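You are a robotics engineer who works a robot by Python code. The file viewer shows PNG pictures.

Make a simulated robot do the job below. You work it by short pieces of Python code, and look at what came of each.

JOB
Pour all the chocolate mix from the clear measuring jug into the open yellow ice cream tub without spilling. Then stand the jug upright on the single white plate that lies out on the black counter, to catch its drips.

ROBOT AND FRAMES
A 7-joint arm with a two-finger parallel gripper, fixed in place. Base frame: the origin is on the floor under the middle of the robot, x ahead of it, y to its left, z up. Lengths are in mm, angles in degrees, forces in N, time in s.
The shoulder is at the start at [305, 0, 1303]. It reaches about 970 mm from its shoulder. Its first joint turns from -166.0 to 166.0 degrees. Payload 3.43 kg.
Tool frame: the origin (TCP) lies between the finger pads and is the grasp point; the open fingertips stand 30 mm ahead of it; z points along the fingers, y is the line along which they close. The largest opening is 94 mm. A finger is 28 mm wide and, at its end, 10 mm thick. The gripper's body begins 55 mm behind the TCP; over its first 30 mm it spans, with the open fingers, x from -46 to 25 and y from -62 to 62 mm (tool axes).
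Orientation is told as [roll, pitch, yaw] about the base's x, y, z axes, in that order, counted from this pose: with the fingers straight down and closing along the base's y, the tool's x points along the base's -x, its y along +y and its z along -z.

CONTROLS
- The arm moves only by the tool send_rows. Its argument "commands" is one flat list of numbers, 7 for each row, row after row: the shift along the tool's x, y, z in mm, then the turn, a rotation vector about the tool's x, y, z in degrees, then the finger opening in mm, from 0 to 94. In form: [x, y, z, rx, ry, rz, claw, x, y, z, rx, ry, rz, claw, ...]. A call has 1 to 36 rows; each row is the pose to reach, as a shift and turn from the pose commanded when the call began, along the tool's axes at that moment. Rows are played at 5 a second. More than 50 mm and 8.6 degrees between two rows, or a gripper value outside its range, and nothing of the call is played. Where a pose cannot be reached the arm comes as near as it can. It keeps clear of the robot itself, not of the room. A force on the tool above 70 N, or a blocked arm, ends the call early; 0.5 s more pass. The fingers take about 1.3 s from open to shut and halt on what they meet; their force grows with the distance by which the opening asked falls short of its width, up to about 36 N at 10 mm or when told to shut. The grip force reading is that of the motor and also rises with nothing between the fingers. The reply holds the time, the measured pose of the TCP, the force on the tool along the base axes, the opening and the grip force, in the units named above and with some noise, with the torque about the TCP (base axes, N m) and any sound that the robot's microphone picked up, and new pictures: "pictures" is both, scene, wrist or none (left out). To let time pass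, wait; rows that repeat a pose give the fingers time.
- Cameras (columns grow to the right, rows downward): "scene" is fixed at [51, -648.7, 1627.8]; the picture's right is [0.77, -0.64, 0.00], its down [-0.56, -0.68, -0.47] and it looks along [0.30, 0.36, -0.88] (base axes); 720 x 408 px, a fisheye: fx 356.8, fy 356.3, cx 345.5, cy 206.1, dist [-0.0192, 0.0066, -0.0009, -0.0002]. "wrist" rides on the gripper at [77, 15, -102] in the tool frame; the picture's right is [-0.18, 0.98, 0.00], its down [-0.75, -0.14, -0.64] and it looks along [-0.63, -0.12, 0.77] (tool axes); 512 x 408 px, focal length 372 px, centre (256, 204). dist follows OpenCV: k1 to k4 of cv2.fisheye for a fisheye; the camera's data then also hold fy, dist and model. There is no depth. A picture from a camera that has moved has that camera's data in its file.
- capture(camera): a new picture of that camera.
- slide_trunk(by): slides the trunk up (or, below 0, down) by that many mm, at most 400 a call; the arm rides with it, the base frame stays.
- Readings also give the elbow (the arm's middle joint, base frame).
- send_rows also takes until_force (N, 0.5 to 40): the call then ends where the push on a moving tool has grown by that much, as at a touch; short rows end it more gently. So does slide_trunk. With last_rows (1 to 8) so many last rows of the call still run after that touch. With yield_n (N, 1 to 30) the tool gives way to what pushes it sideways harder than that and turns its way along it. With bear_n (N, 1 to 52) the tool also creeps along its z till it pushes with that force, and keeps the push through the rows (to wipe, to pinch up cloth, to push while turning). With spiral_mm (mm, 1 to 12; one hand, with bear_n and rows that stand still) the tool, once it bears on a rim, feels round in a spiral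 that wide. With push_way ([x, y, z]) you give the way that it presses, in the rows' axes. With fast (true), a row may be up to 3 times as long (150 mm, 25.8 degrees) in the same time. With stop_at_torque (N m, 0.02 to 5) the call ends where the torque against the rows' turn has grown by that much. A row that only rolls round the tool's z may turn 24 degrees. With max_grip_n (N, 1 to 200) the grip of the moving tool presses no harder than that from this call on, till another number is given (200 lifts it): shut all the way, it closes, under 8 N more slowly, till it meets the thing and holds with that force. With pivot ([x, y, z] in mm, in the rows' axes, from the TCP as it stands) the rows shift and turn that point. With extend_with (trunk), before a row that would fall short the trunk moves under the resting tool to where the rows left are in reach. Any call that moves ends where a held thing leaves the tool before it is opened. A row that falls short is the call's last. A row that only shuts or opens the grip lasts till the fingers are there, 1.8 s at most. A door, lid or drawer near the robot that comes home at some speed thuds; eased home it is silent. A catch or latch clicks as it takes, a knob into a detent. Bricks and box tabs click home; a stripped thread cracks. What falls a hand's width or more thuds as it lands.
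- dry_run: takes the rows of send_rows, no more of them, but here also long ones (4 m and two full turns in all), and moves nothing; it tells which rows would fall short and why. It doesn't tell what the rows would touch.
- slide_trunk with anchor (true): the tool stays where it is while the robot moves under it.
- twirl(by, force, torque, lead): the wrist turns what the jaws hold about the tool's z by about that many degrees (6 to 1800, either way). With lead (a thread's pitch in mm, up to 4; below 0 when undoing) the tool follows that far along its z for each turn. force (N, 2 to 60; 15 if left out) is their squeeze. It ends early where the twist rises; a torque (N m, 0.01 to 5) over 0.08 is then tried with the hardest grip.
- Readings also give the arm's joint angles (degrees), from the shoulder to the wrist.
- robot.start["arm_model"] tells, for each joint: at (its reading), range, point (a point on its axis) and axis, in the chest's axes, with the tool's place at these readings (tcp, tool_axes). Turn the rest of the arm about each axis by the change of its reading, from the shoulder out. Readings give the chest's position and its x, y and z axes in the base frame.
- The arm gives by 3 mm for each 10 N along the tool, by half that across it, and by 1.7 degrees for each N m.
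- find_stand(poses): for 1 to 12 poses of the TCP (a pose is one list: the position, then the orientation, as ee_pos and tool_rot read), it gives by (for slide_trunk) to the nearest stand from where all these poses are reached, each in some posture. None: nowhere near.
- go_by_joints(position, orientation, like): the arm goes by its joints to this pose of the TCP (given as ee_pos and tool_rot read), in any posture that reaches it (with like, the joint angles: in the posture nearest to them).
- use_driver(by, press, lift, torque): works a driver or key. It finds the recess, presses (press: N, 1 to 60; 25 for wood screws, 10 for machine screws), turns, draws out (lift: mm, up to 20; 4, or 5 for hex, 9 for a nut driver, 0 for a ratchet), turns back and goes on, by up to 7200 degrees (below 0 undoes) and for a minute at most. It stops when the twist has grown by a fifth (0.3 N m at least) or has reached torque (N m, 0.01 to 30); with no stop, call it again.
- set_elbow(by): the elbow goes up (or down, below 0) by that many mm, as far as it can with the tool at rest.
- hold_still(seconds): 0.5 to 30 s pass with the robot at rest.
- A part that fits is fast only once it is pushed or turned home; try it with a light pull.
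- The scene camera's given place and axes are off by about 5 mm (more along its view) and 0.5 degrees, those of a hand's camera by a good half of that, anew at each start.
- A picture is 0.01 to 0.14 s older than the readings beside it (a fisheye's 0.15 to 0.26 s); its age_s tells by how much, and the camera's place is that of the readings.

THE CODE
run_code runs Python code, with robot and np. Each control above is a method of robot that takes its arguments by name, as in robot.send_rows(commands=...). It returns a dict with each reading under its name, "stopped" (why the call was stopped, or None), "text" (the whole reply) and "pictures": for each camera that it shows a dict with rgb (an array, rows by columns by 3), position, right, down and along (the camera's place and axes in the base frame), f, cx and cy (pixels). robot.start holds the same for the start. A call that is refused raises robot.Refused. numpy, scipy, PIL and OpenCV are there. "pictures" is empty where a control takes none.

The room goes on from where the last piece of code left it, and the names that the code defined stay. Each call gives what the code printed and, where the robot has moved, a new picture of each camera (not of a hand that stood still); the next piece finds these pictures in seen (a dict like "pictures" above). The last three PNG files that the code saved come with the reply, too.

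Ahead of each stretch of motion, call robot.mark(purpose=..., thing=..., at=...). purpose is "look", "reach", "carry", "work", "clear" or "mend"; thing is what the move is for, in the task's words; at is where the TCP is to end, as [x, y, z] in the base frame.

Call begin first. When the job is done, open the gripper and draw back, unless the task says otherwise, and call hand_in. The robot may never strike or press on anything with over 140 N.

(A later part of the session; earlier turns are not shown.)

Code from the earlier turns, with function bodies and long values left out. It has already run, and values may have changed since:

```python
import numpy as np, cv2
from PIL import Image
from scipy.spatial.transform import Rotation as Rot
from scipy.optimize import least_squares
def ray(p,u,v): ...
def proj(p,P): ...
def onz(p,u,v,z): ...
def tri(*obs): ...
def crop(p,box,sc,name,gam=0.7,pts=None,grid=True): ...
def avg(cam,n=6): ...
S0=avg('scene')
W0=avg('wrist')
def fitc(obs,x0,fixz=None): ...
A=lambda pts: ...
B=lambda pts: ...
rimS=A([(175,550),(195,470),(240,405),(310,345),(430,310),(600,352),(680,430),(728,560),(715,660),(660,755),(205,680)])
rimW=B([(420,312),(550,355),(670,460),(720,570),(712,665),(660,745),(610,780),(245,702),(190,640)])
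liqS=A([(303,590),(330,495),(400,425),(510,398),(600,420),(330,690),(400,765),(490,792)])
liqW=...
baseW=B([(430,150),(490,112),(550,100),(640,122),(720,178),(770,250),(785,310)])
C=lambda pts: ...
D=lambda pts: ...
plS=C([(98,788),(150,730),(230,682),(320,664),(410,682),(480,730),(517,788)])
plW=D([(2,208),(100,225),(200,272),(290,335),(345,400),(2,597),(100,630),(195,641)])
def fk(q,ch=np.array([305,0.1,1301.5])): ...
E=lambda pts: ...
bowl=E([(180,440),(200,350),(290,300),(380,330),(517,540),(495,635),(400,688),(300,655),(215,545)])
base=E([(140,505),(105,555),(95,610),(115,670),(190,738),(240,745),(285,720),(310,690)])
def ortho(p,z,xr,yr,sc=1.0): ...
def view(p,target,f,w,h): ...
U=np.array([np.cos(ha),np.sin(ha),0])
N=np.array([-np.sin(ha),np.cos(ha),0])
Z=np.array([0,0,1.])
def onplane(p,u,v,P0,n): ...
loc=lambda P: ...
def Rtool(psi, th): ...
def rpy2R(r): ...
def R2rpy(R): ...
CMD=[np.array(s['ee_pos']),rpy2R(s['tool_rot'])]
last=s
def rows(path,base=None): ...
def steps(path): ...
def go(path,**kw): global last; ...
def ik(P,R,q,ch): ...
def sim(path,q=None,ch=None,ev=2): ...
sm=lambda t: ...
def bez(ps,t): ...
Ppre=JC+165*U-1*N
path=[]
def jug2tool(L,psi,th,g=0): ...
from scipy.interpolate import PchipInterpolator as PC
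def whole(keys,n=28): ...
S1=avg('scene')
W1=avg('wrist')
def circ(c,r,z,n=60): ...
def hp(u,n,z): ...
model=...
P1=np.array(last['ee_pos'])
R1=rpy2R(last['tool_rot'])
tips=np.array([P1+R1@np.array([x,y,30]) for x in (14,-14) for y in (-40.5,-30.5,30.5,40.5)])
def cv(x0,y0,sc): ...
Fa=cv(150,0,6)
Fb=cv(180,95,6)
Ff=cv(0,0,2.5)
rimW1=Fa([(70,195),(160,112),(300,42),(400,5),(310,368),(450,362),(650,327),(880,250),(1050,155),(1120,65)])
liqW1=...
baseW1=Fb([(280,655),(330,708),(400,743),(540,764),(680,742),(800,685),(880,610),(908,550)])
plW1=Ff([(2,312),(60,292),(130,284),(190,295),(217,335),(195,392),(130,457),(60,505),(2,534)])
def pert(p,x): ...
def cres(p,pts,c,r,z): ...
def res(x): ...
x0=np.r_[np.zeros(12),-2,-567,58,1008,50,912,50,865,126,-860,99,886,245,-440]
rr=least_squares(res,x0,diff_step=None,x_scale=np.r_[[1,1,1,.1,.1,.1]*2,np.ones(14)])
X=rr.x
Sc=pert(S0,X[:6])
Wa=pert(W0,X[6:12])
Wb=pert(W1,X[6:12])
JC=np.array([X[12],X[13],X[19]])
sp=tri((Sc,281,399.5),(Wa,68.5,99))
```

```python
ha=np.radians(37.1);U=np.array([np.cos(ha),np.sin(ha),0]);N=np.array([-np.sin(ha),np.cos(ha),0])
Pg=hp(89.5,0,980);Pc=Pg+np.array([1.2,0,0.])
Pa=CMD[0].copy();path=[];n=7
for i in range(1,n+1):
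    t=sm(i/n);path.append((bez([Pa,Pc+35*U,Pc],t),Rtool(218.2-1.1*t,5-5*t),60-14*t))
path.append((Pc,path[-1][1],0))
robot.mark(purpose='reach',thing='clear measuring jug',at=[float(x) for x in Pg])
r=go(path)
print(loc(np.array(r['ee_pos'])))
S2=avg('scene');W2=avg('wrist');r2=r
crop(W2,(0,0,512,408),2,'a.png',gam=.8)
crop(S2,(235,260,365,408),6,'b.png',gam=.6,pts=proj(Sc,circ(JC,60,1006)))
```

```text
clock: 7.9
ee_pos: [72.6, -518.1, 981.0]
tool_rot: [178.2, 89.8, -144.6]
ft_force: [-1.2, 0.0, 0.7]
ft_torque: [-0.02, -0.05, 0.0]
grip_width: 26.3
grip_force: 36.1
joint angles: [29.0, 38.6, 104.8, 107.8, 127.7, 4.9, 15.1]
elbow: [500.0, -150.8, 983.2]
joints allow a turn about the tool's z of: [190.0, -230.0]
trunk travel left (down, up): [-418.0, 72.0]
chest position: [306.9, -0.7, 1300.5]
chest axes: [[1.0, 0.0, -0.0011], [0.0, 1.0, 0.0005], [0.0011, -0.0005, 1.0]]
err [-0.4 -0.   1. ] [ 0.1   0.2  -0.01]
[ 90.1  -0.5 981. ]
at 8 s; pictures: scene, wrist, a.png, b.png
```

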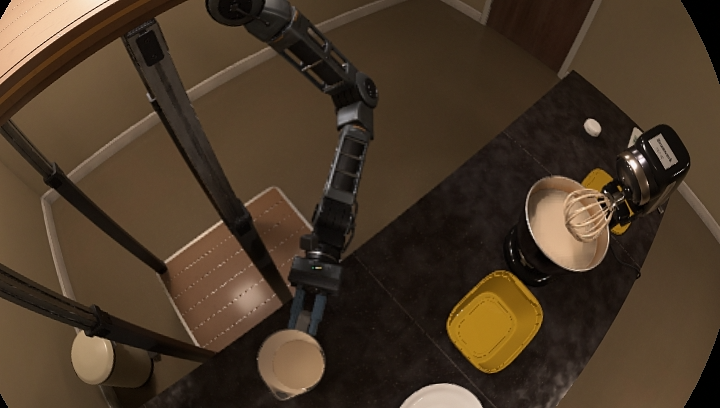

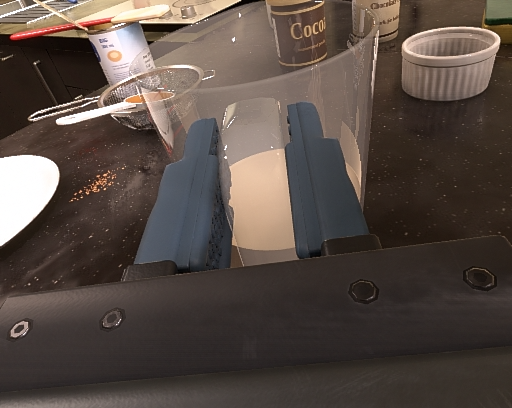

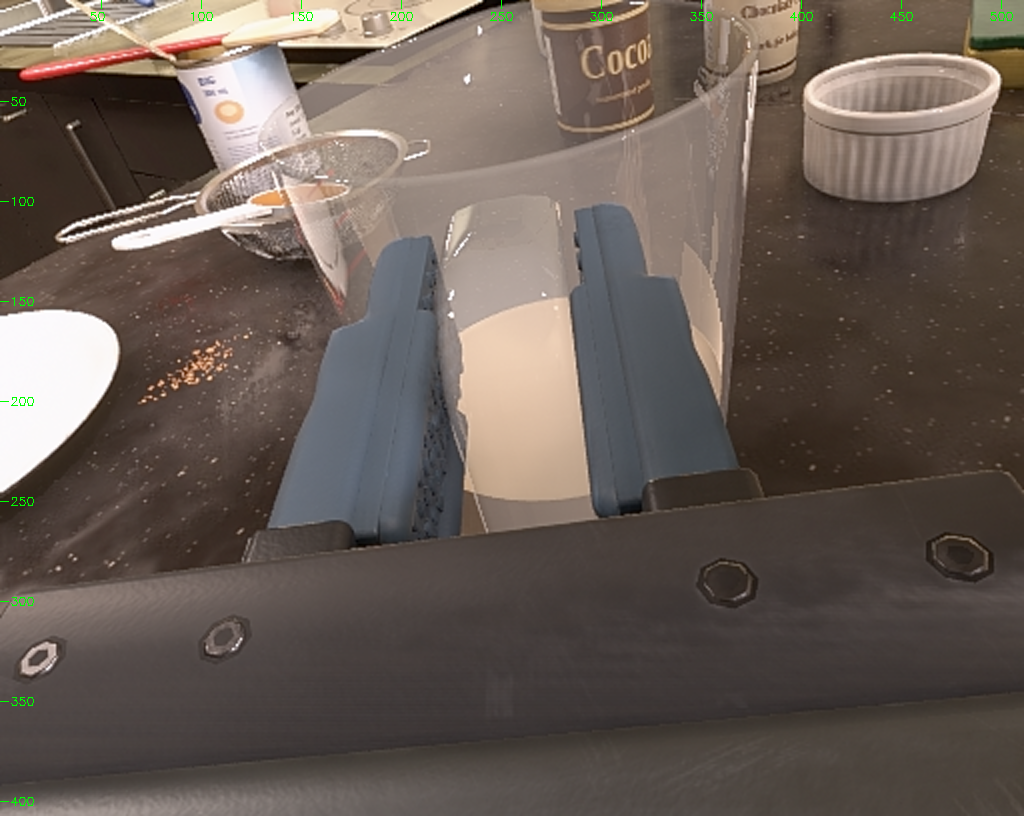

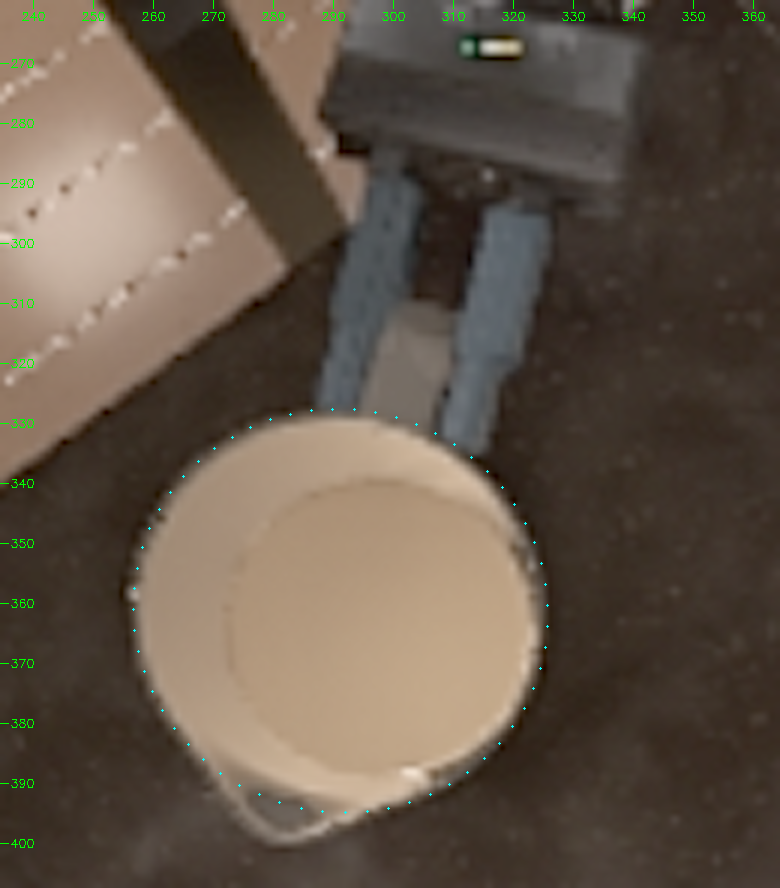

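```python
def ft(n=12):
    rs=[robot.capture(camera='wrist') for i in range(n)]
    if 'ft_force' not in rs[0]: return rs[0]['text']
    return np.mean([r['ft_force'] for r in rs],0).round(2),np.mean([r['ft_torque'] for r in rs],0).round(3),np.std([r['ft_force'] for r in rs],0).round(2),rs[-1]['grip_width'],rs[-1]['clock']
print(ft())
Pa,Ra=CMD[0].copy(),CMD[1].copy();n=8
path=[(Pa+Z*55*sm(i/n),Ra,0) for i in range(1,n+1)]
robot.mark(purpose='carry',thing='clear measuring jug',at=[float(x) for x in path[-1][0]])
r=go(path);print(ft())
S3=avg('scene',3);W3=avg('wrist',3);r3=r
crop(W3,(0,0,512,408),2,'a.png',gam=.8)
```

```text
taken
clock: 9.8
ee_pos: [71.5, -517.2, 1037.2]
tool_rot: [-16.2, 89.9, 21.1]
ft_force: [0.3, -0.1, -4.3]
ft_torque: [0.21, -0.25, -0.02]
grip_width: 26.3
grip_force: 36.0
joint angles: [29.1, 35.5, 97.5, 114.3, 131.7, 15.8, 11.2]
elbow: [487.1, -142.6, 971.5]
joints allow a turn about the tool's z of: [200.0, -220.0]
trunk travel left (down, up): [-418.0, 72.0]
chest position: [307.3, -1.9, 1302.0]
chest axes: [[1.0, 0.0, -0.0011], [0.0, 1.0, 0.0006], [0.0011, -0.0006, 1.0]]
err [-1.5  0.9  2.2] [ 0.2  -0.1   0.03]
taken
at 10 s; pictures: scene, wrist, a.png
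```

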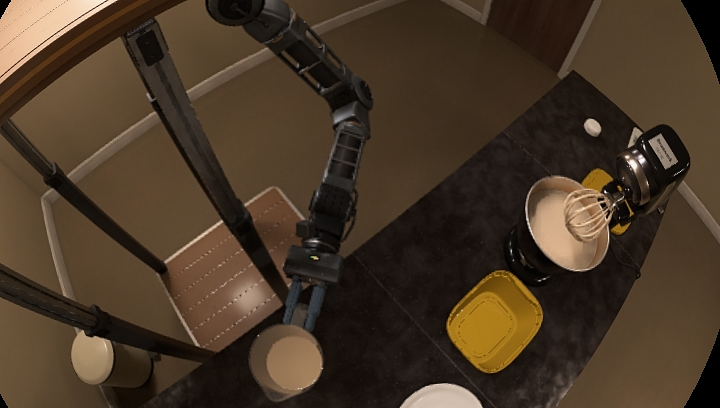

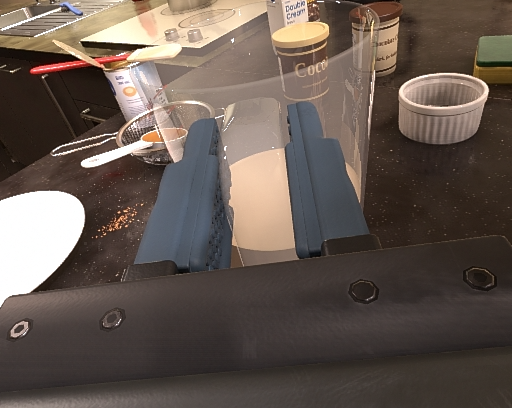

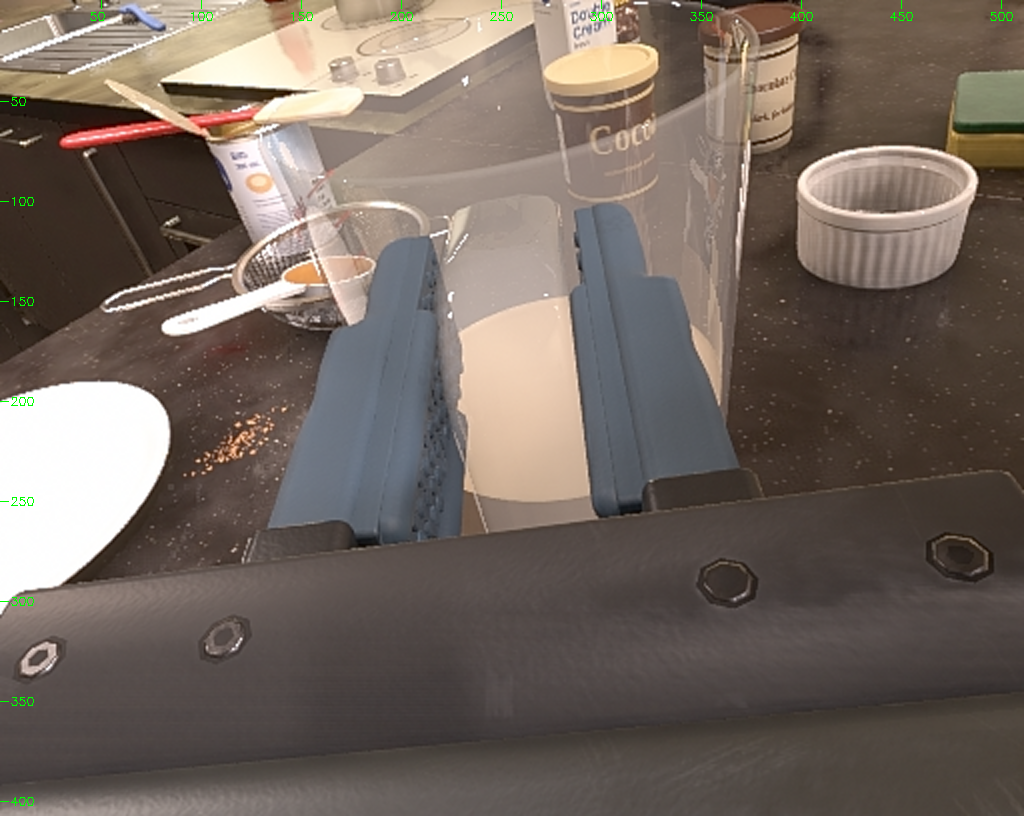

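```python
hsv=cv2.cvtColor(S0['rgb'],cv2.COLOR_RGB2HSV);m=((hsv[...,1]>150)&(hsv[...,2]>75)).astype('uint8');m[:262]=0;m[:,:435]=0;m[:,552:]=0
cn=max(cv2.findContours(m,cv2.RETR_EXTERNAL,cv2.CHAIN_APPROX_NONE)[0],key=len)[:,0]
for z in (915,930,945,960):
    Q=np.array([onz(Sc,u,v,z)[:2] for u,v in cn]).astype('float32');print(z,cv2.minAreaRect(Q))
Sc['rgb']=S0['rgb']
Image.fromarray(ortho(Sc,864,(230,560),(-900,-660),3)).save('a.png')
print('wrist base edge',[onz(Wa,u,v,861).round() for u,v in D([(712,712),(745,775),(775,835),(781,880)])])
crop(W0,(120,230,170,290),14,'b.png',gam=1.5)
for z in (1000,1030,1060,1090): print(z,fitc([(Sc,bowl)],[600,-750,z,100],z)[0])
print(fitc([(Sc,base)],[600,-750,872,100],872))
```

```text
915 ((370.95751953125, -776.4507446289062), (180.36329650878906, 215.24618530273438), 88.49553680419922)
930 ((364.24383544921875, -773.8282470703125), (176.56773376464844, 210.71649169921875), 88.49555969238281)
945 ((357.5301818847656, -771.20556640625), (172.77212524414062, 206.18682861328125), 88.49556732177734)
960 ((350.81646728515625, -768.5830078125), (168.9765167236328, 201.6571502685547), 88.49559020996094)
wrist base edge [array([ 322., -710.,  861.]), array([ 363., -710.,  861.]), array([ 404., -712.,  861.]), array([ 435., -720.,  861.])]
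1000 [ 637.3 -747.  1000.   121.9]
1030 [ 609.3 -742.4 1030.   116.1]
1060 [ 581.3 -737.9 1060.   110.3]
1090 [ 553.4 -733.4 1090.   104.4]
(array([ 585.9, -741.2,  872. ,   84.1]), array([ 1.2, -1.7,  0.5, -0.4,  0.4,  1.2, -1.4,  0.1,  0. ]))
at 10 s; pictures: a.png, b.png
```

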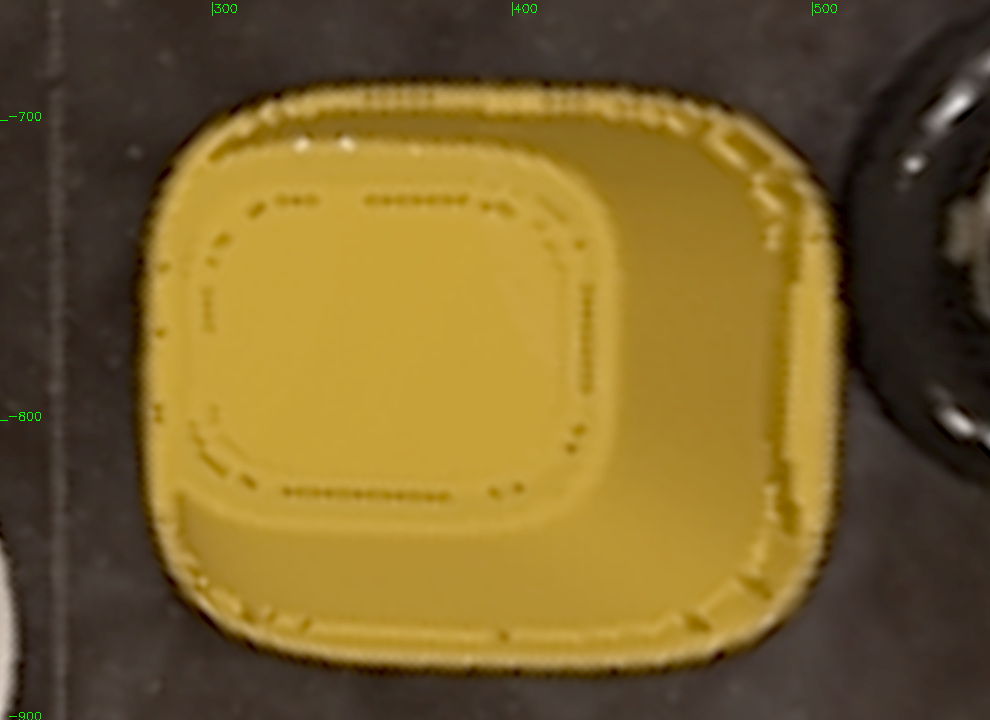

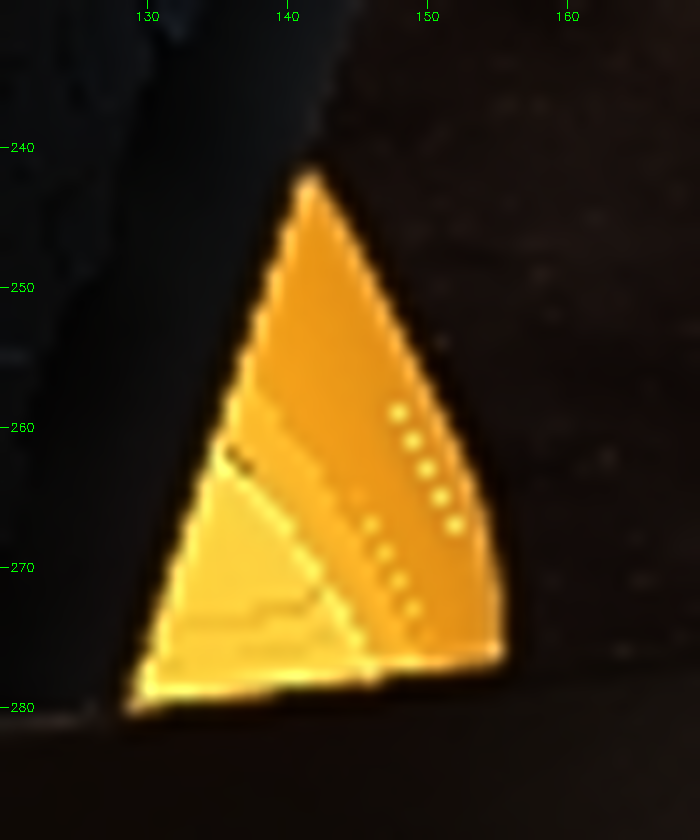

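```python
GA,GB=-161.5,-23.
TC=np.array([360.,-773.]);ZR=948.
def jt(L,psi,th,lean=0,g=0):
    R=Rtool(psi,th);R=R@Rot.from_rotvec([lean,0,0],degrees=True).as_matrix()
    return (np.array(L,float)+GA*R[:,2]+GB*R[:,0],R,g)
LIP=np.array([-GB,0,-GA])
an=np.linspace(0,2*np.pi,48,endpoint=False)
JP=np.array([[ -120.5+145*f,(51+9*f)*np.sin(a),90+(51+9*f)*np.cos(a)] for f in np.linspace(0,1,16) for a in an]+[LIP,[8,0,154]]+[[x,y,-11] for x in range(-92,18,10) for y in(-12,12)])
HP=np.array([[x,y,z] for x in(-50,0,50,95) for y in(-65,0,65) for z in(-55,-100,-150,-205)])
def clr(P,R):
    Q=np.vstack([JP,HP])@R.T+P
    d=np.abs(Q[:,:2]-TC)-[106-35,89-35];sd=np.linalg.norm(np.maximum(d,0),axis=1)+np.minimum(d.max(1),0)-35
    dw=np.maximum(np.abs(sd+6)-6,0);dt=np.hypot(dw,np.maximum(Q[:,2]-ZR,0)).min()
    db=np.hypot(np.maximum(np.hypot(Q[:,0]-586,Q[:,1]+739)-112,0),np.maximum(Q[:,2]-1065,0)).min()
    return round(dt),round(db),round(Q[:,2].min())
PK=np.array([[45,355,-745,1016,245,0],[55,355,-745,1000,245,0],[70,353,-745,980,243,0],[85,347,-744,970,237,1],[95,338,-739,967,227,3],[108,322,-731,965,209,6]],float)
pf=PC(PK[:,0],PK[:,1:])
sg=1 if (jt((0,0,0),209,108,6)[0][1]>jt((0,0,0),209,108,0)[0][1]) else -1
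def pour(th): k=pf(th);return jt(k[:3],k[3],th,sg*k[4])
MID=np.array([-70,0,90.])
Ma=CMD[0]+CMD[1]@MID;Pb,Rb,_=pour(45);Mb=Pb+Rb@MID
n=30;carry=[]
for i in range(1,n+1):
    t=i/n;R=Rtool(217.1+27.9*sm(t/.9),45*sm((t-.35)/.65));M=bez([Ma,(Ma+Mb)/2+[0,5,25],Mb],sm(t/.95));carry.append((M-R@MID,R,0))
print(steps(carry).max(0))
for P,R,_ in carry[2::3]: print((P+R@LIP).round(),round(np.degrees(np.arccos(R[2,0]))),clr(P,R))
for th in list(range(45,108,5))+[108]:
    P,R,_=pour(th);print(th,P.round(),clr(P,R),np.linalg.norm(P-205*R[:,2]-[305,0,1302]).round())
print(robot.dry_run(commands=rows(carry[1::2]+[pour(t) for t in np.linspace(48,108,21)]))['text'])
_=sim(carry+[pour(t) for t in np.linspace(48,108,31)],ev=5)
```

```text
[18.87998711  3.65579976]
[ -43. -618. 1061.] 0 (189, 309, 917)
[  -7. -626. 1067.] 0 (177, 295, 924)
[  45. -636. 1075.] 0 (147, 274, 932)
[ 107. -650. 1083.] 1 (95, 241, 939)
[ 170. -671. 1082.] 6 (48, 199, 941)
[ 231. -695. 1072.] 15 (26, 157, 939)
[ 285. -718. 1056.] 25 (21, 108, 934)
[ 328. -735. 1037.] 35 (18, 66, 931)
[ 352. -744. 1022.] 42 (15, 42, 929)
[ 355. -745. 1016.] 45 (15, 39, 929)
45 [ 410. -627. 1114.] (15, 39, 929) 524.0
50 [ 406. -635. 1117.] (17, 39, 931) 540.0
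55 [ 402. -644. 1119.] (19, 39, 934) 557.0
60 [ 398. -654. 1121.] (20, 39, 939) 578.0
65 [ 393. -665. 1122.] (21, 39, 943) 601.0
70 [ 388. -677. 1124.] (22, 38, 950) 625.0
75 [ 382. -688. 1126.] (25, 38, 959) 650.0
80 [ 374. -700. 1128.] (28, 37, 968) 674.0
85 [ 365. -711. 1129.] (32, 35, 970) 698.0
90 [ 353. -721. 1130.] (35, 31, 968) 719.0
95 [ 338. -727. 1130.] (38, 26, 967) 733.0
100 [ 321. -731. 1129.] (38, 24, 966) 744.0
105 [ 302. -731. 1127.] (36, 27, 965) 748.0
108 [ 290. -730. 1125.] (34, 31, 965) 746.0
every row is in reach
4 [ 103. -520. 1042.] [ 24.  36.  99. 116. 131.  16.  11.] e0.000 elb [ 504. -133.  975.] wr [ 261. -389. 1042.] post 216
9 [ 178. -525. 1055.] [ 14.  38. 101. 120. 130.  17.  10.] e0.000 elb [534. -98. 983.] wr [ 321. -378. 1055.] post 256
14 [ 268. -540. 1076.] [  8.  41.  95. 122. 130.  27.   5.] e0.000 elb [560. -77. 997.] wr [ 389. -377. 1098.] post 318
19 [ 347. -573. 1100.] [ 13.  51.  83. 120. 129.  45.  -6.] e0.000 elb [ 603. -112. 1052.] wr [ 441. -408. 1175.] post 339
24 [ 400. -611. 1112.] [ 20.  63.  78. 111. 120.  58. -10.] e0.000 elb [ 634. -163. 1130.] wr [ 469. -464. 1237.] post 339
29 [ 410. -627. 1114.] [ 24.  68.  77. 106. 116.  63. -10.] e0.000 elb [ 636. -190. 1164.] wr [ 471. -495. 1259.] post 339
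34 [ 401. -646. 1120.] [ 31.  75.  77.  98. 110.  71. -11.] e0.000 elb [ 621. -237. 1208.] wr [ 450. -542. 1289.] post 339
39 [ 392. -667. 1122.] [ 39.  80.  77.  87. 104.  78.  -8.] e0.000 elb [ 593. -280. 1242.] wr [ 429. -592. 1310.] post 339
44 [ 380. -691. 1126.] [48. 84. 79. 74. 99. 85. -2.] e0.000 elb [ 550. -323. 1272.] wr [ 403. -647. 1325.] post 332
49 [ 363. -714. 1129.] [58. 88. 81. 58. 97. 93.  8.] e0.000 elb [ 487. -363. 1296.] wr [ 367. -699. 1334.] post 315
54 [ 335. -728. 1130.] [69. 91. 85. 44. 98. 98. 22.] e0.000 elb [ 413. -391. 1312.] wr [ 311. -735. 1333.] post 283
59 [ 298. -731. 1126.] [ 78.  92.  91.  36. 102. 101.  36.] e0.000 elb [ 352. -403. 1315.] wr [ 240. -744. 1322.] post 251
60 [ 290. -730. 1125.] [ 79.  92.  92.  37. 103. 101.  37.] e0.000 elb [ 346. -403. 1315.] wr [ 224. -741. 1319.] post 248
at 10 s; pictures: scene, wrist
```

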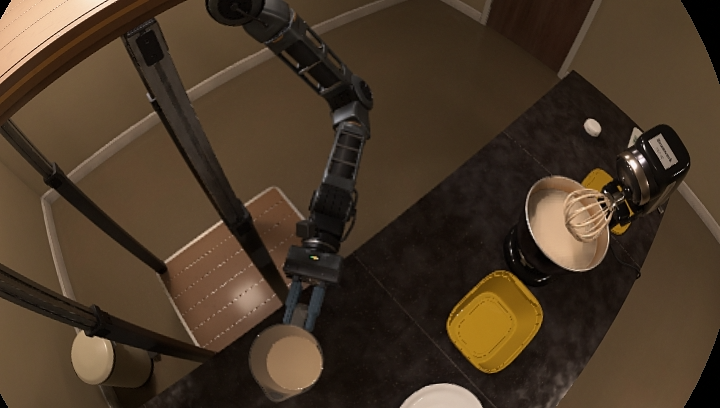

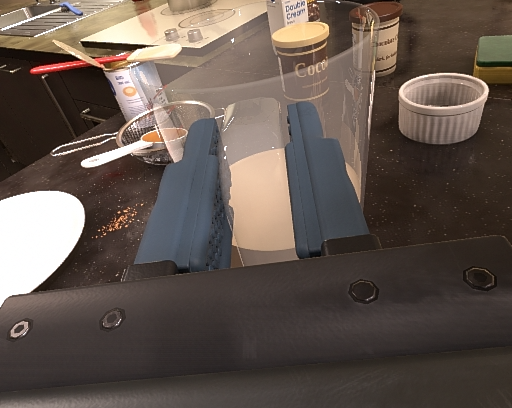

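```python
PK[0]=[42,355,-745,1026,245,0];PK[1,3]=1002
pf=PC(PK[:,0],PK[:,1:])
Pb,Rb,_=pour(42);Mb=Pb+Rb@MID
n=30;carry=[]
for i in range(1,n+1):
    t=i/n;R=Rtool(217.1+27.9*sm(t/.9),42*sm((t-.35)/.65));M=bez([Ma,(Ma+Mb)/2+[0,12,32],Mb],sm(t/.95));carry.append((M-R@MID,R,0))
print(np.min([clr(P,R) for P,R,_ in carry],0))
robot.mark(purpose='carry',thing='clear measuring jug',at=[float(x) for x in Pb])
r=go(carry);r4=r
S4=avg('scene',3);W4=avg('wrist',3)
def show(S,W,r):
    P,R=np.array(r['ee_pos']),rpy2R(r['tool_rot']);L=P+R@LIP;print('lip',L.round(1))
    pts=np.vstack([JP[15*48:16*48]@R.T+P,[[L[0],L[1],z] for z in np.arange(L[2],862,-10)]])
    tubr=np.array([onz(Sc,u,v,940) for u,v in cn[::5]])
    crop(S,(380,170,640,408),4,'a.png',gam=.65,pts=proj(Sc,pts))
    crop(W,(0,0,512,300),2.5,'b.png',gam=.9,pts=proj(pert(W,X[6:12]),np.vstack([pts,tubr,circ((586,-739),111,1055,120)])))
show(S4,W4,r)
```

```text
[ 17  39 915]
clock: 16.2
ee_pos: [411.4, -621.0, 1117.3]
tool_rot: [0.0, 48.1, 64.9]
ft_force: [0.6, 0.9, -3.8]
ft_torque: [0.06, -0.07, -0.02]
grip_width: 26.3
grip_force: 36.0
joint angles: [22.4, 67.1, 76.8, 107.6, 116.8, 61.1, -9.9]
elbow: [639.4, -177.0, 1154.0]
joints allow a turn about the tool's z of: [240.0, -180.0]
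trunk travel left (down, up): [-418.0, 72.0]
chest position: [307.7, -2.1, 1301.5]
chest axes: [[1.0, 0.0, -0.0015], [0.0, 1.0, 0.0008], [0.0015, -0.0008, 1.0]]
err [-0.8  1.3  0.3] [-0.07  0.1   0.07]
lip [ 353.9 -743.8 1026.6]
at 16 s; pictures: scene, wrist, a.png, b.png
```

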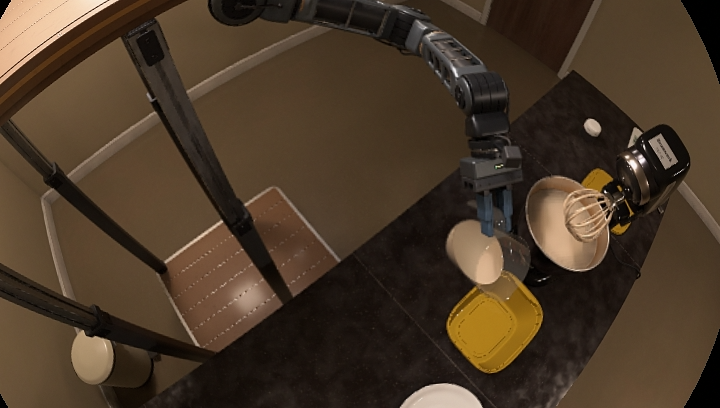

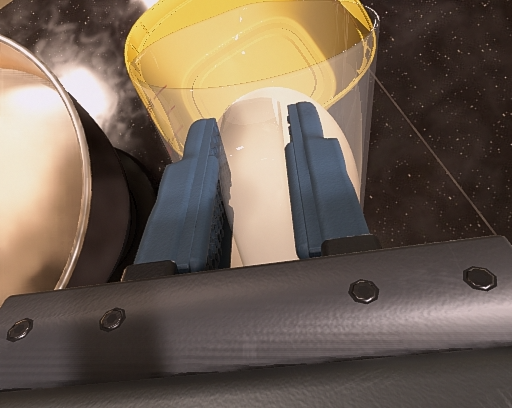

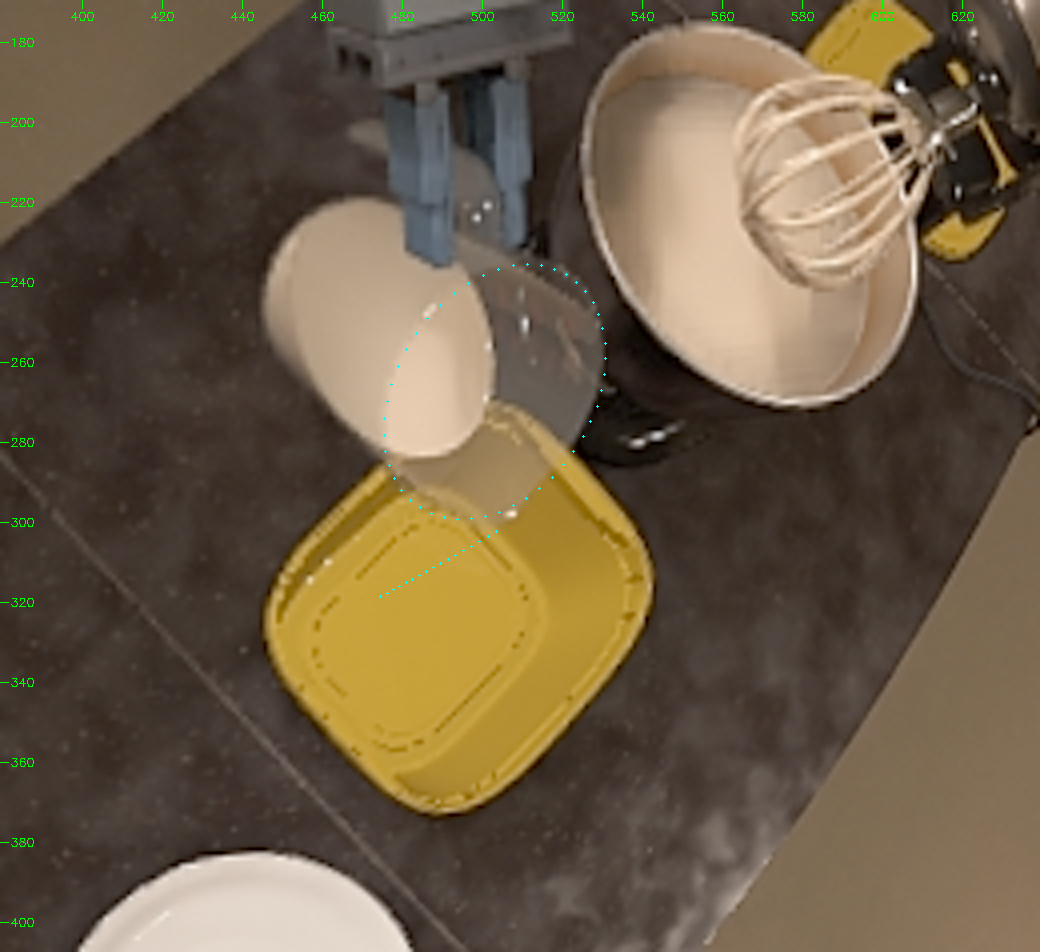

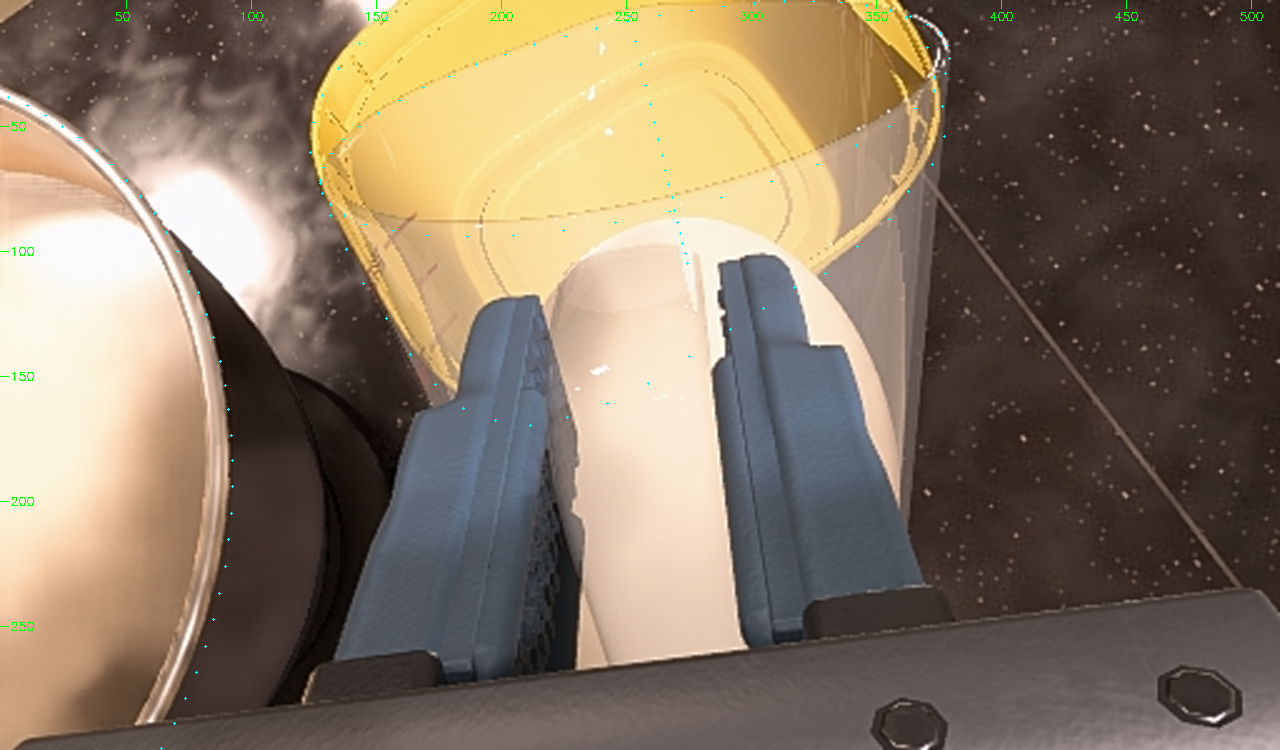

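```python
robot.mark(purpose='work',thing='chocolate mix into the yellow ice cream tub',at=[float(x) for x in pour(92)[0]])
ths=list([43,45,47.5,50,52])+list(np.linspace(52,75,32)[1:])
p1=[pour(t) for t in ths];p2=[pour(t) for t in np.linspace(75,92,17)[1:]]
r5=go(p1,pictures='both')
if not r5['stopped']: r=go(p2,pictures='both')
Image.fromarray(np.hstack([r5['pictures']['scene']['rgb'],r5['pictures']['wrist']['rgb']])).save('c.png')
show(r['pictures']['scene'],r['pictures']['wrist'],r)
```

```text
clock: 23.9
ee_pos: [380.2, -686.2, 1125.4]
tool_rot: [-0.2, 15.2, 61.6]
ft_force: [0.8, 0.2, -2.6]
ft_torque: [-0.04, 0.04, 0.0]
grip_width: 26.2
grip_force: 36.0
joint angles: [46.2, 84.5, 78.6, 76.4, 99.1, 84.4, -2.9]
elbow: [555.0, -317.3, 1269.1]
joints allow a turn about the tool's z of: [170.0, -170.0]
trunk travel left (down, up): [-418.0, 72.0]
chest position: [306.2, -1.6, 1300.3]
chest axes: [[1.0, 0.0, -0.0013], [0.0, 1.0, 0.0011], [0.0013, -0.0011, 1.0]]
err [-1.5  2.1 -0.5] [0.04 0.2  0.05]
clock: 27.4
ee_pos: [347.4, -722.4, 1130.9]
tool_rot: [-2.1, -1.9, 50.8]
ft_force: [-0.1, 0.6, -2.4]
ft_torque: [-0.09, 0.08, -0.03]
grip_width: 26.0
grip_force: 36.0
joint angles: [64.2, 90.3, 83.8, 49.9, 96.3, 96.0, 15.6]
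elbow: [443.3, -378.3, 1312.2]
joints allow a turn about the tool's z of: [150.0, -190.0]
trunk travel left (down, up): [-418.0, 72.0]
chest position: [305.9, -1.8, 1300.3]
chest axes: [[1.0, 0.0002, -0.0012], [-0.0002, 1.0, 0.0013], [0.0012, -0.0013, 1.0]]
err [0.3 0.9 1.1] [-0.23  0.09 -0.32]
lip [ 340.8 -739.8  968.8]
at 28 s; pictures: scene, wrist, c.png, a.png, b.png
```

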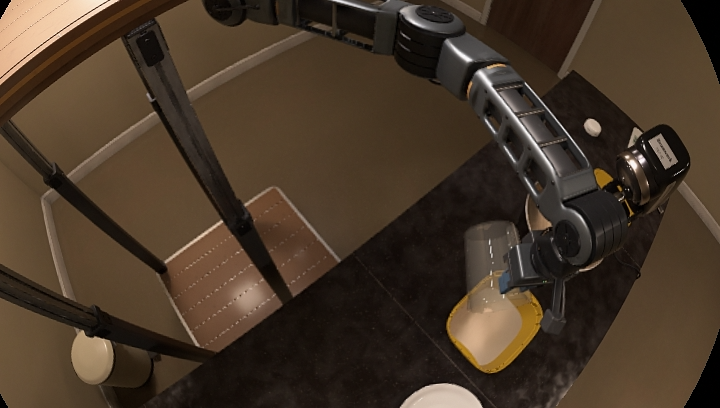

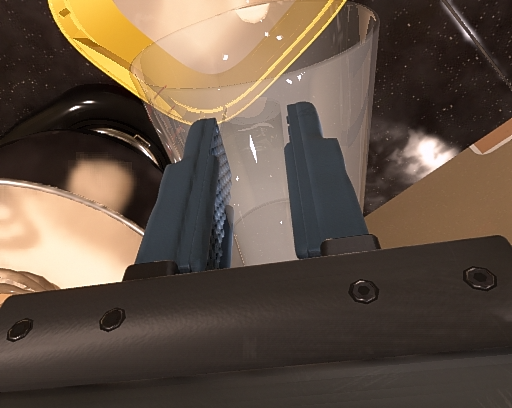

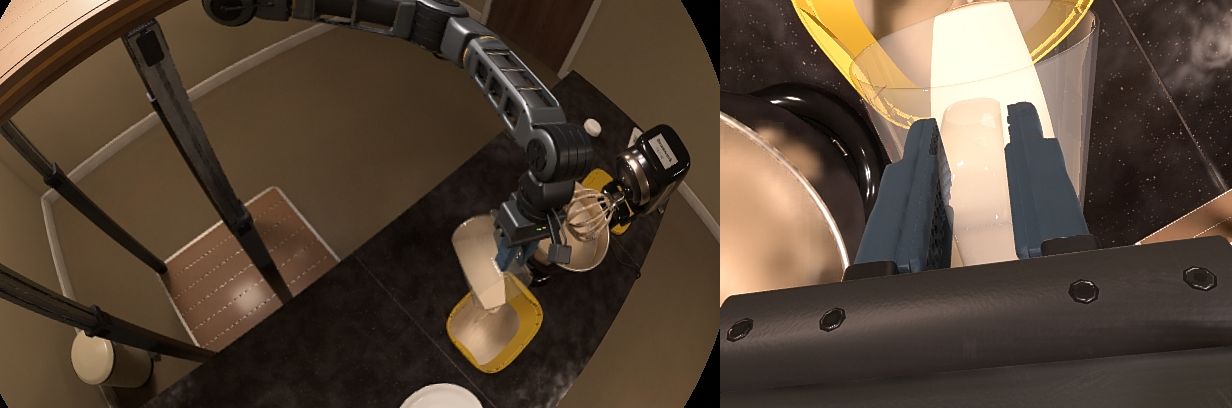

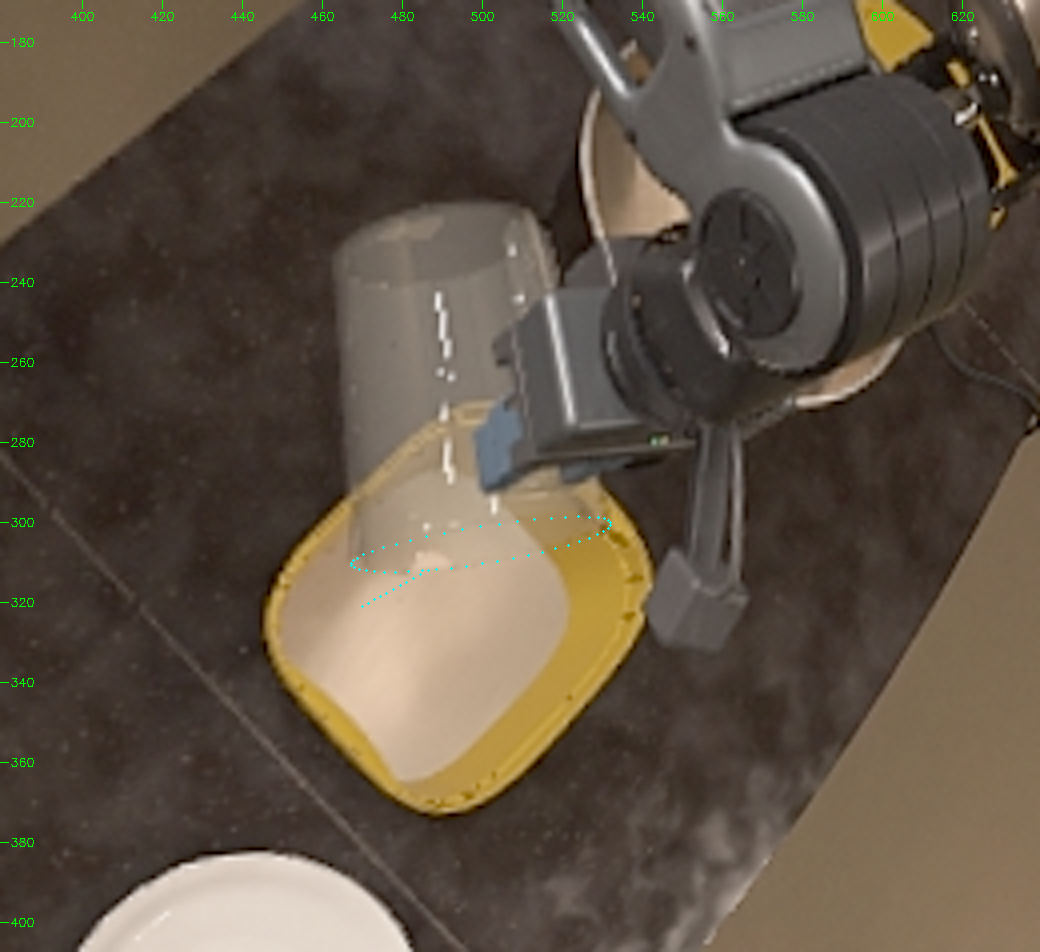

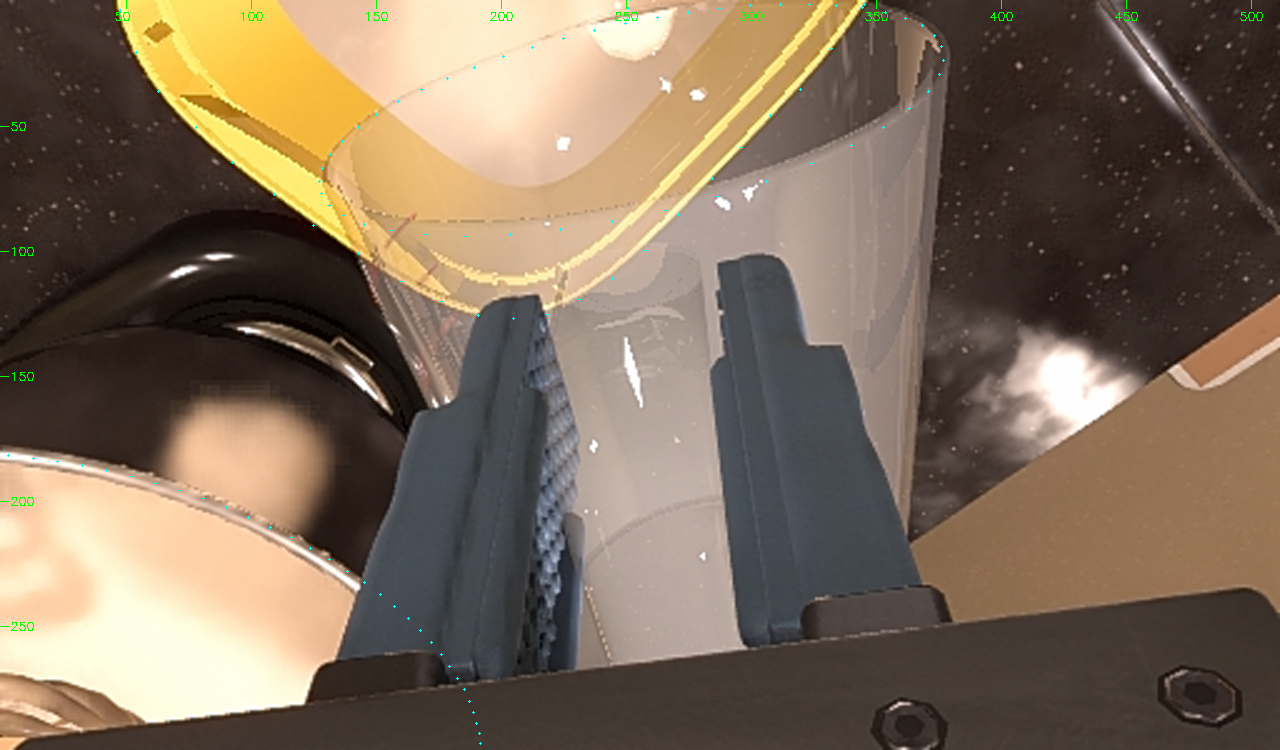

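```python
robot.mark(purpose='work',thing='chocolate mix into the yellow ice cream tub',at=[float(x) for x in pour(105)[0]])
r=go([pour(92+13*sm(i/11)) for i in range(1,12)])
h=robot.hold_still(seconds=3.0);print(h['text'])
S5=avg('scene',1);W5=avg('wrist',1)
show(S5,W5,h)
```

```text
clock: 31.0
ee_pos: [301.2, -729.5, 1127.8]
tool_rot: [-5.1, -14.9, 34.0]
ft_force: [-0.4, 0.5, -1.6]
ft_torque: [-0.06, 0.12, 0.0]
grip_width: 26.0
grip_force: 36.5
joint angles: [76.9, 92.2, 91.0, 37.5, 100.3, 101.0, 33.5]
elbow: [355.3, -402.6, 1319.8]
joints allow a turn about the tool's z of: [130.0, -210.0]
trunk travel left (down, up): [-418.0, 72.0]
chest position: [305.8, -1.9, 1300.4]
chest axes: [[1.0, 0.0, -0.0011], [0.0, 1.0, 0.0013], [0.0011, -0.0013, 1.0]]
err [-0.6  1.9  1.2] [-0.25  0.07 -0.33]
clock: 34.1
ee_pos: [301.2, -729.5, 1127.9]
tool_rot: [-5.1, -14.9, 34.0]
ft_force: [-0.2, -0.5, -2.4]
mean force: [-0.06, -0.01, -1.34]
ft_torque: [-0.07, 0.13, 0.02]
grip_width: 26.0
grip_force: 36.1
joint angles: [77.0, 92.2, 91.0, 37.5, 100.3, 101.0, 33.5]
elbow: [355.3, -402.6, 1319.8]
trunk travel left (down, up): [-418.0, 72.0]
chest position: [305.8, -1.9, 1300.4]
chest axes: [[1.0, 0.0, -0.0011], [0.0, 1.0, 0.0013], [0.0011, -0.0013, 1.0]]
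lip [ 325.1 -730.7  966.5]
at 34 s; pictures: scene, wrist, a.png, b.png
```

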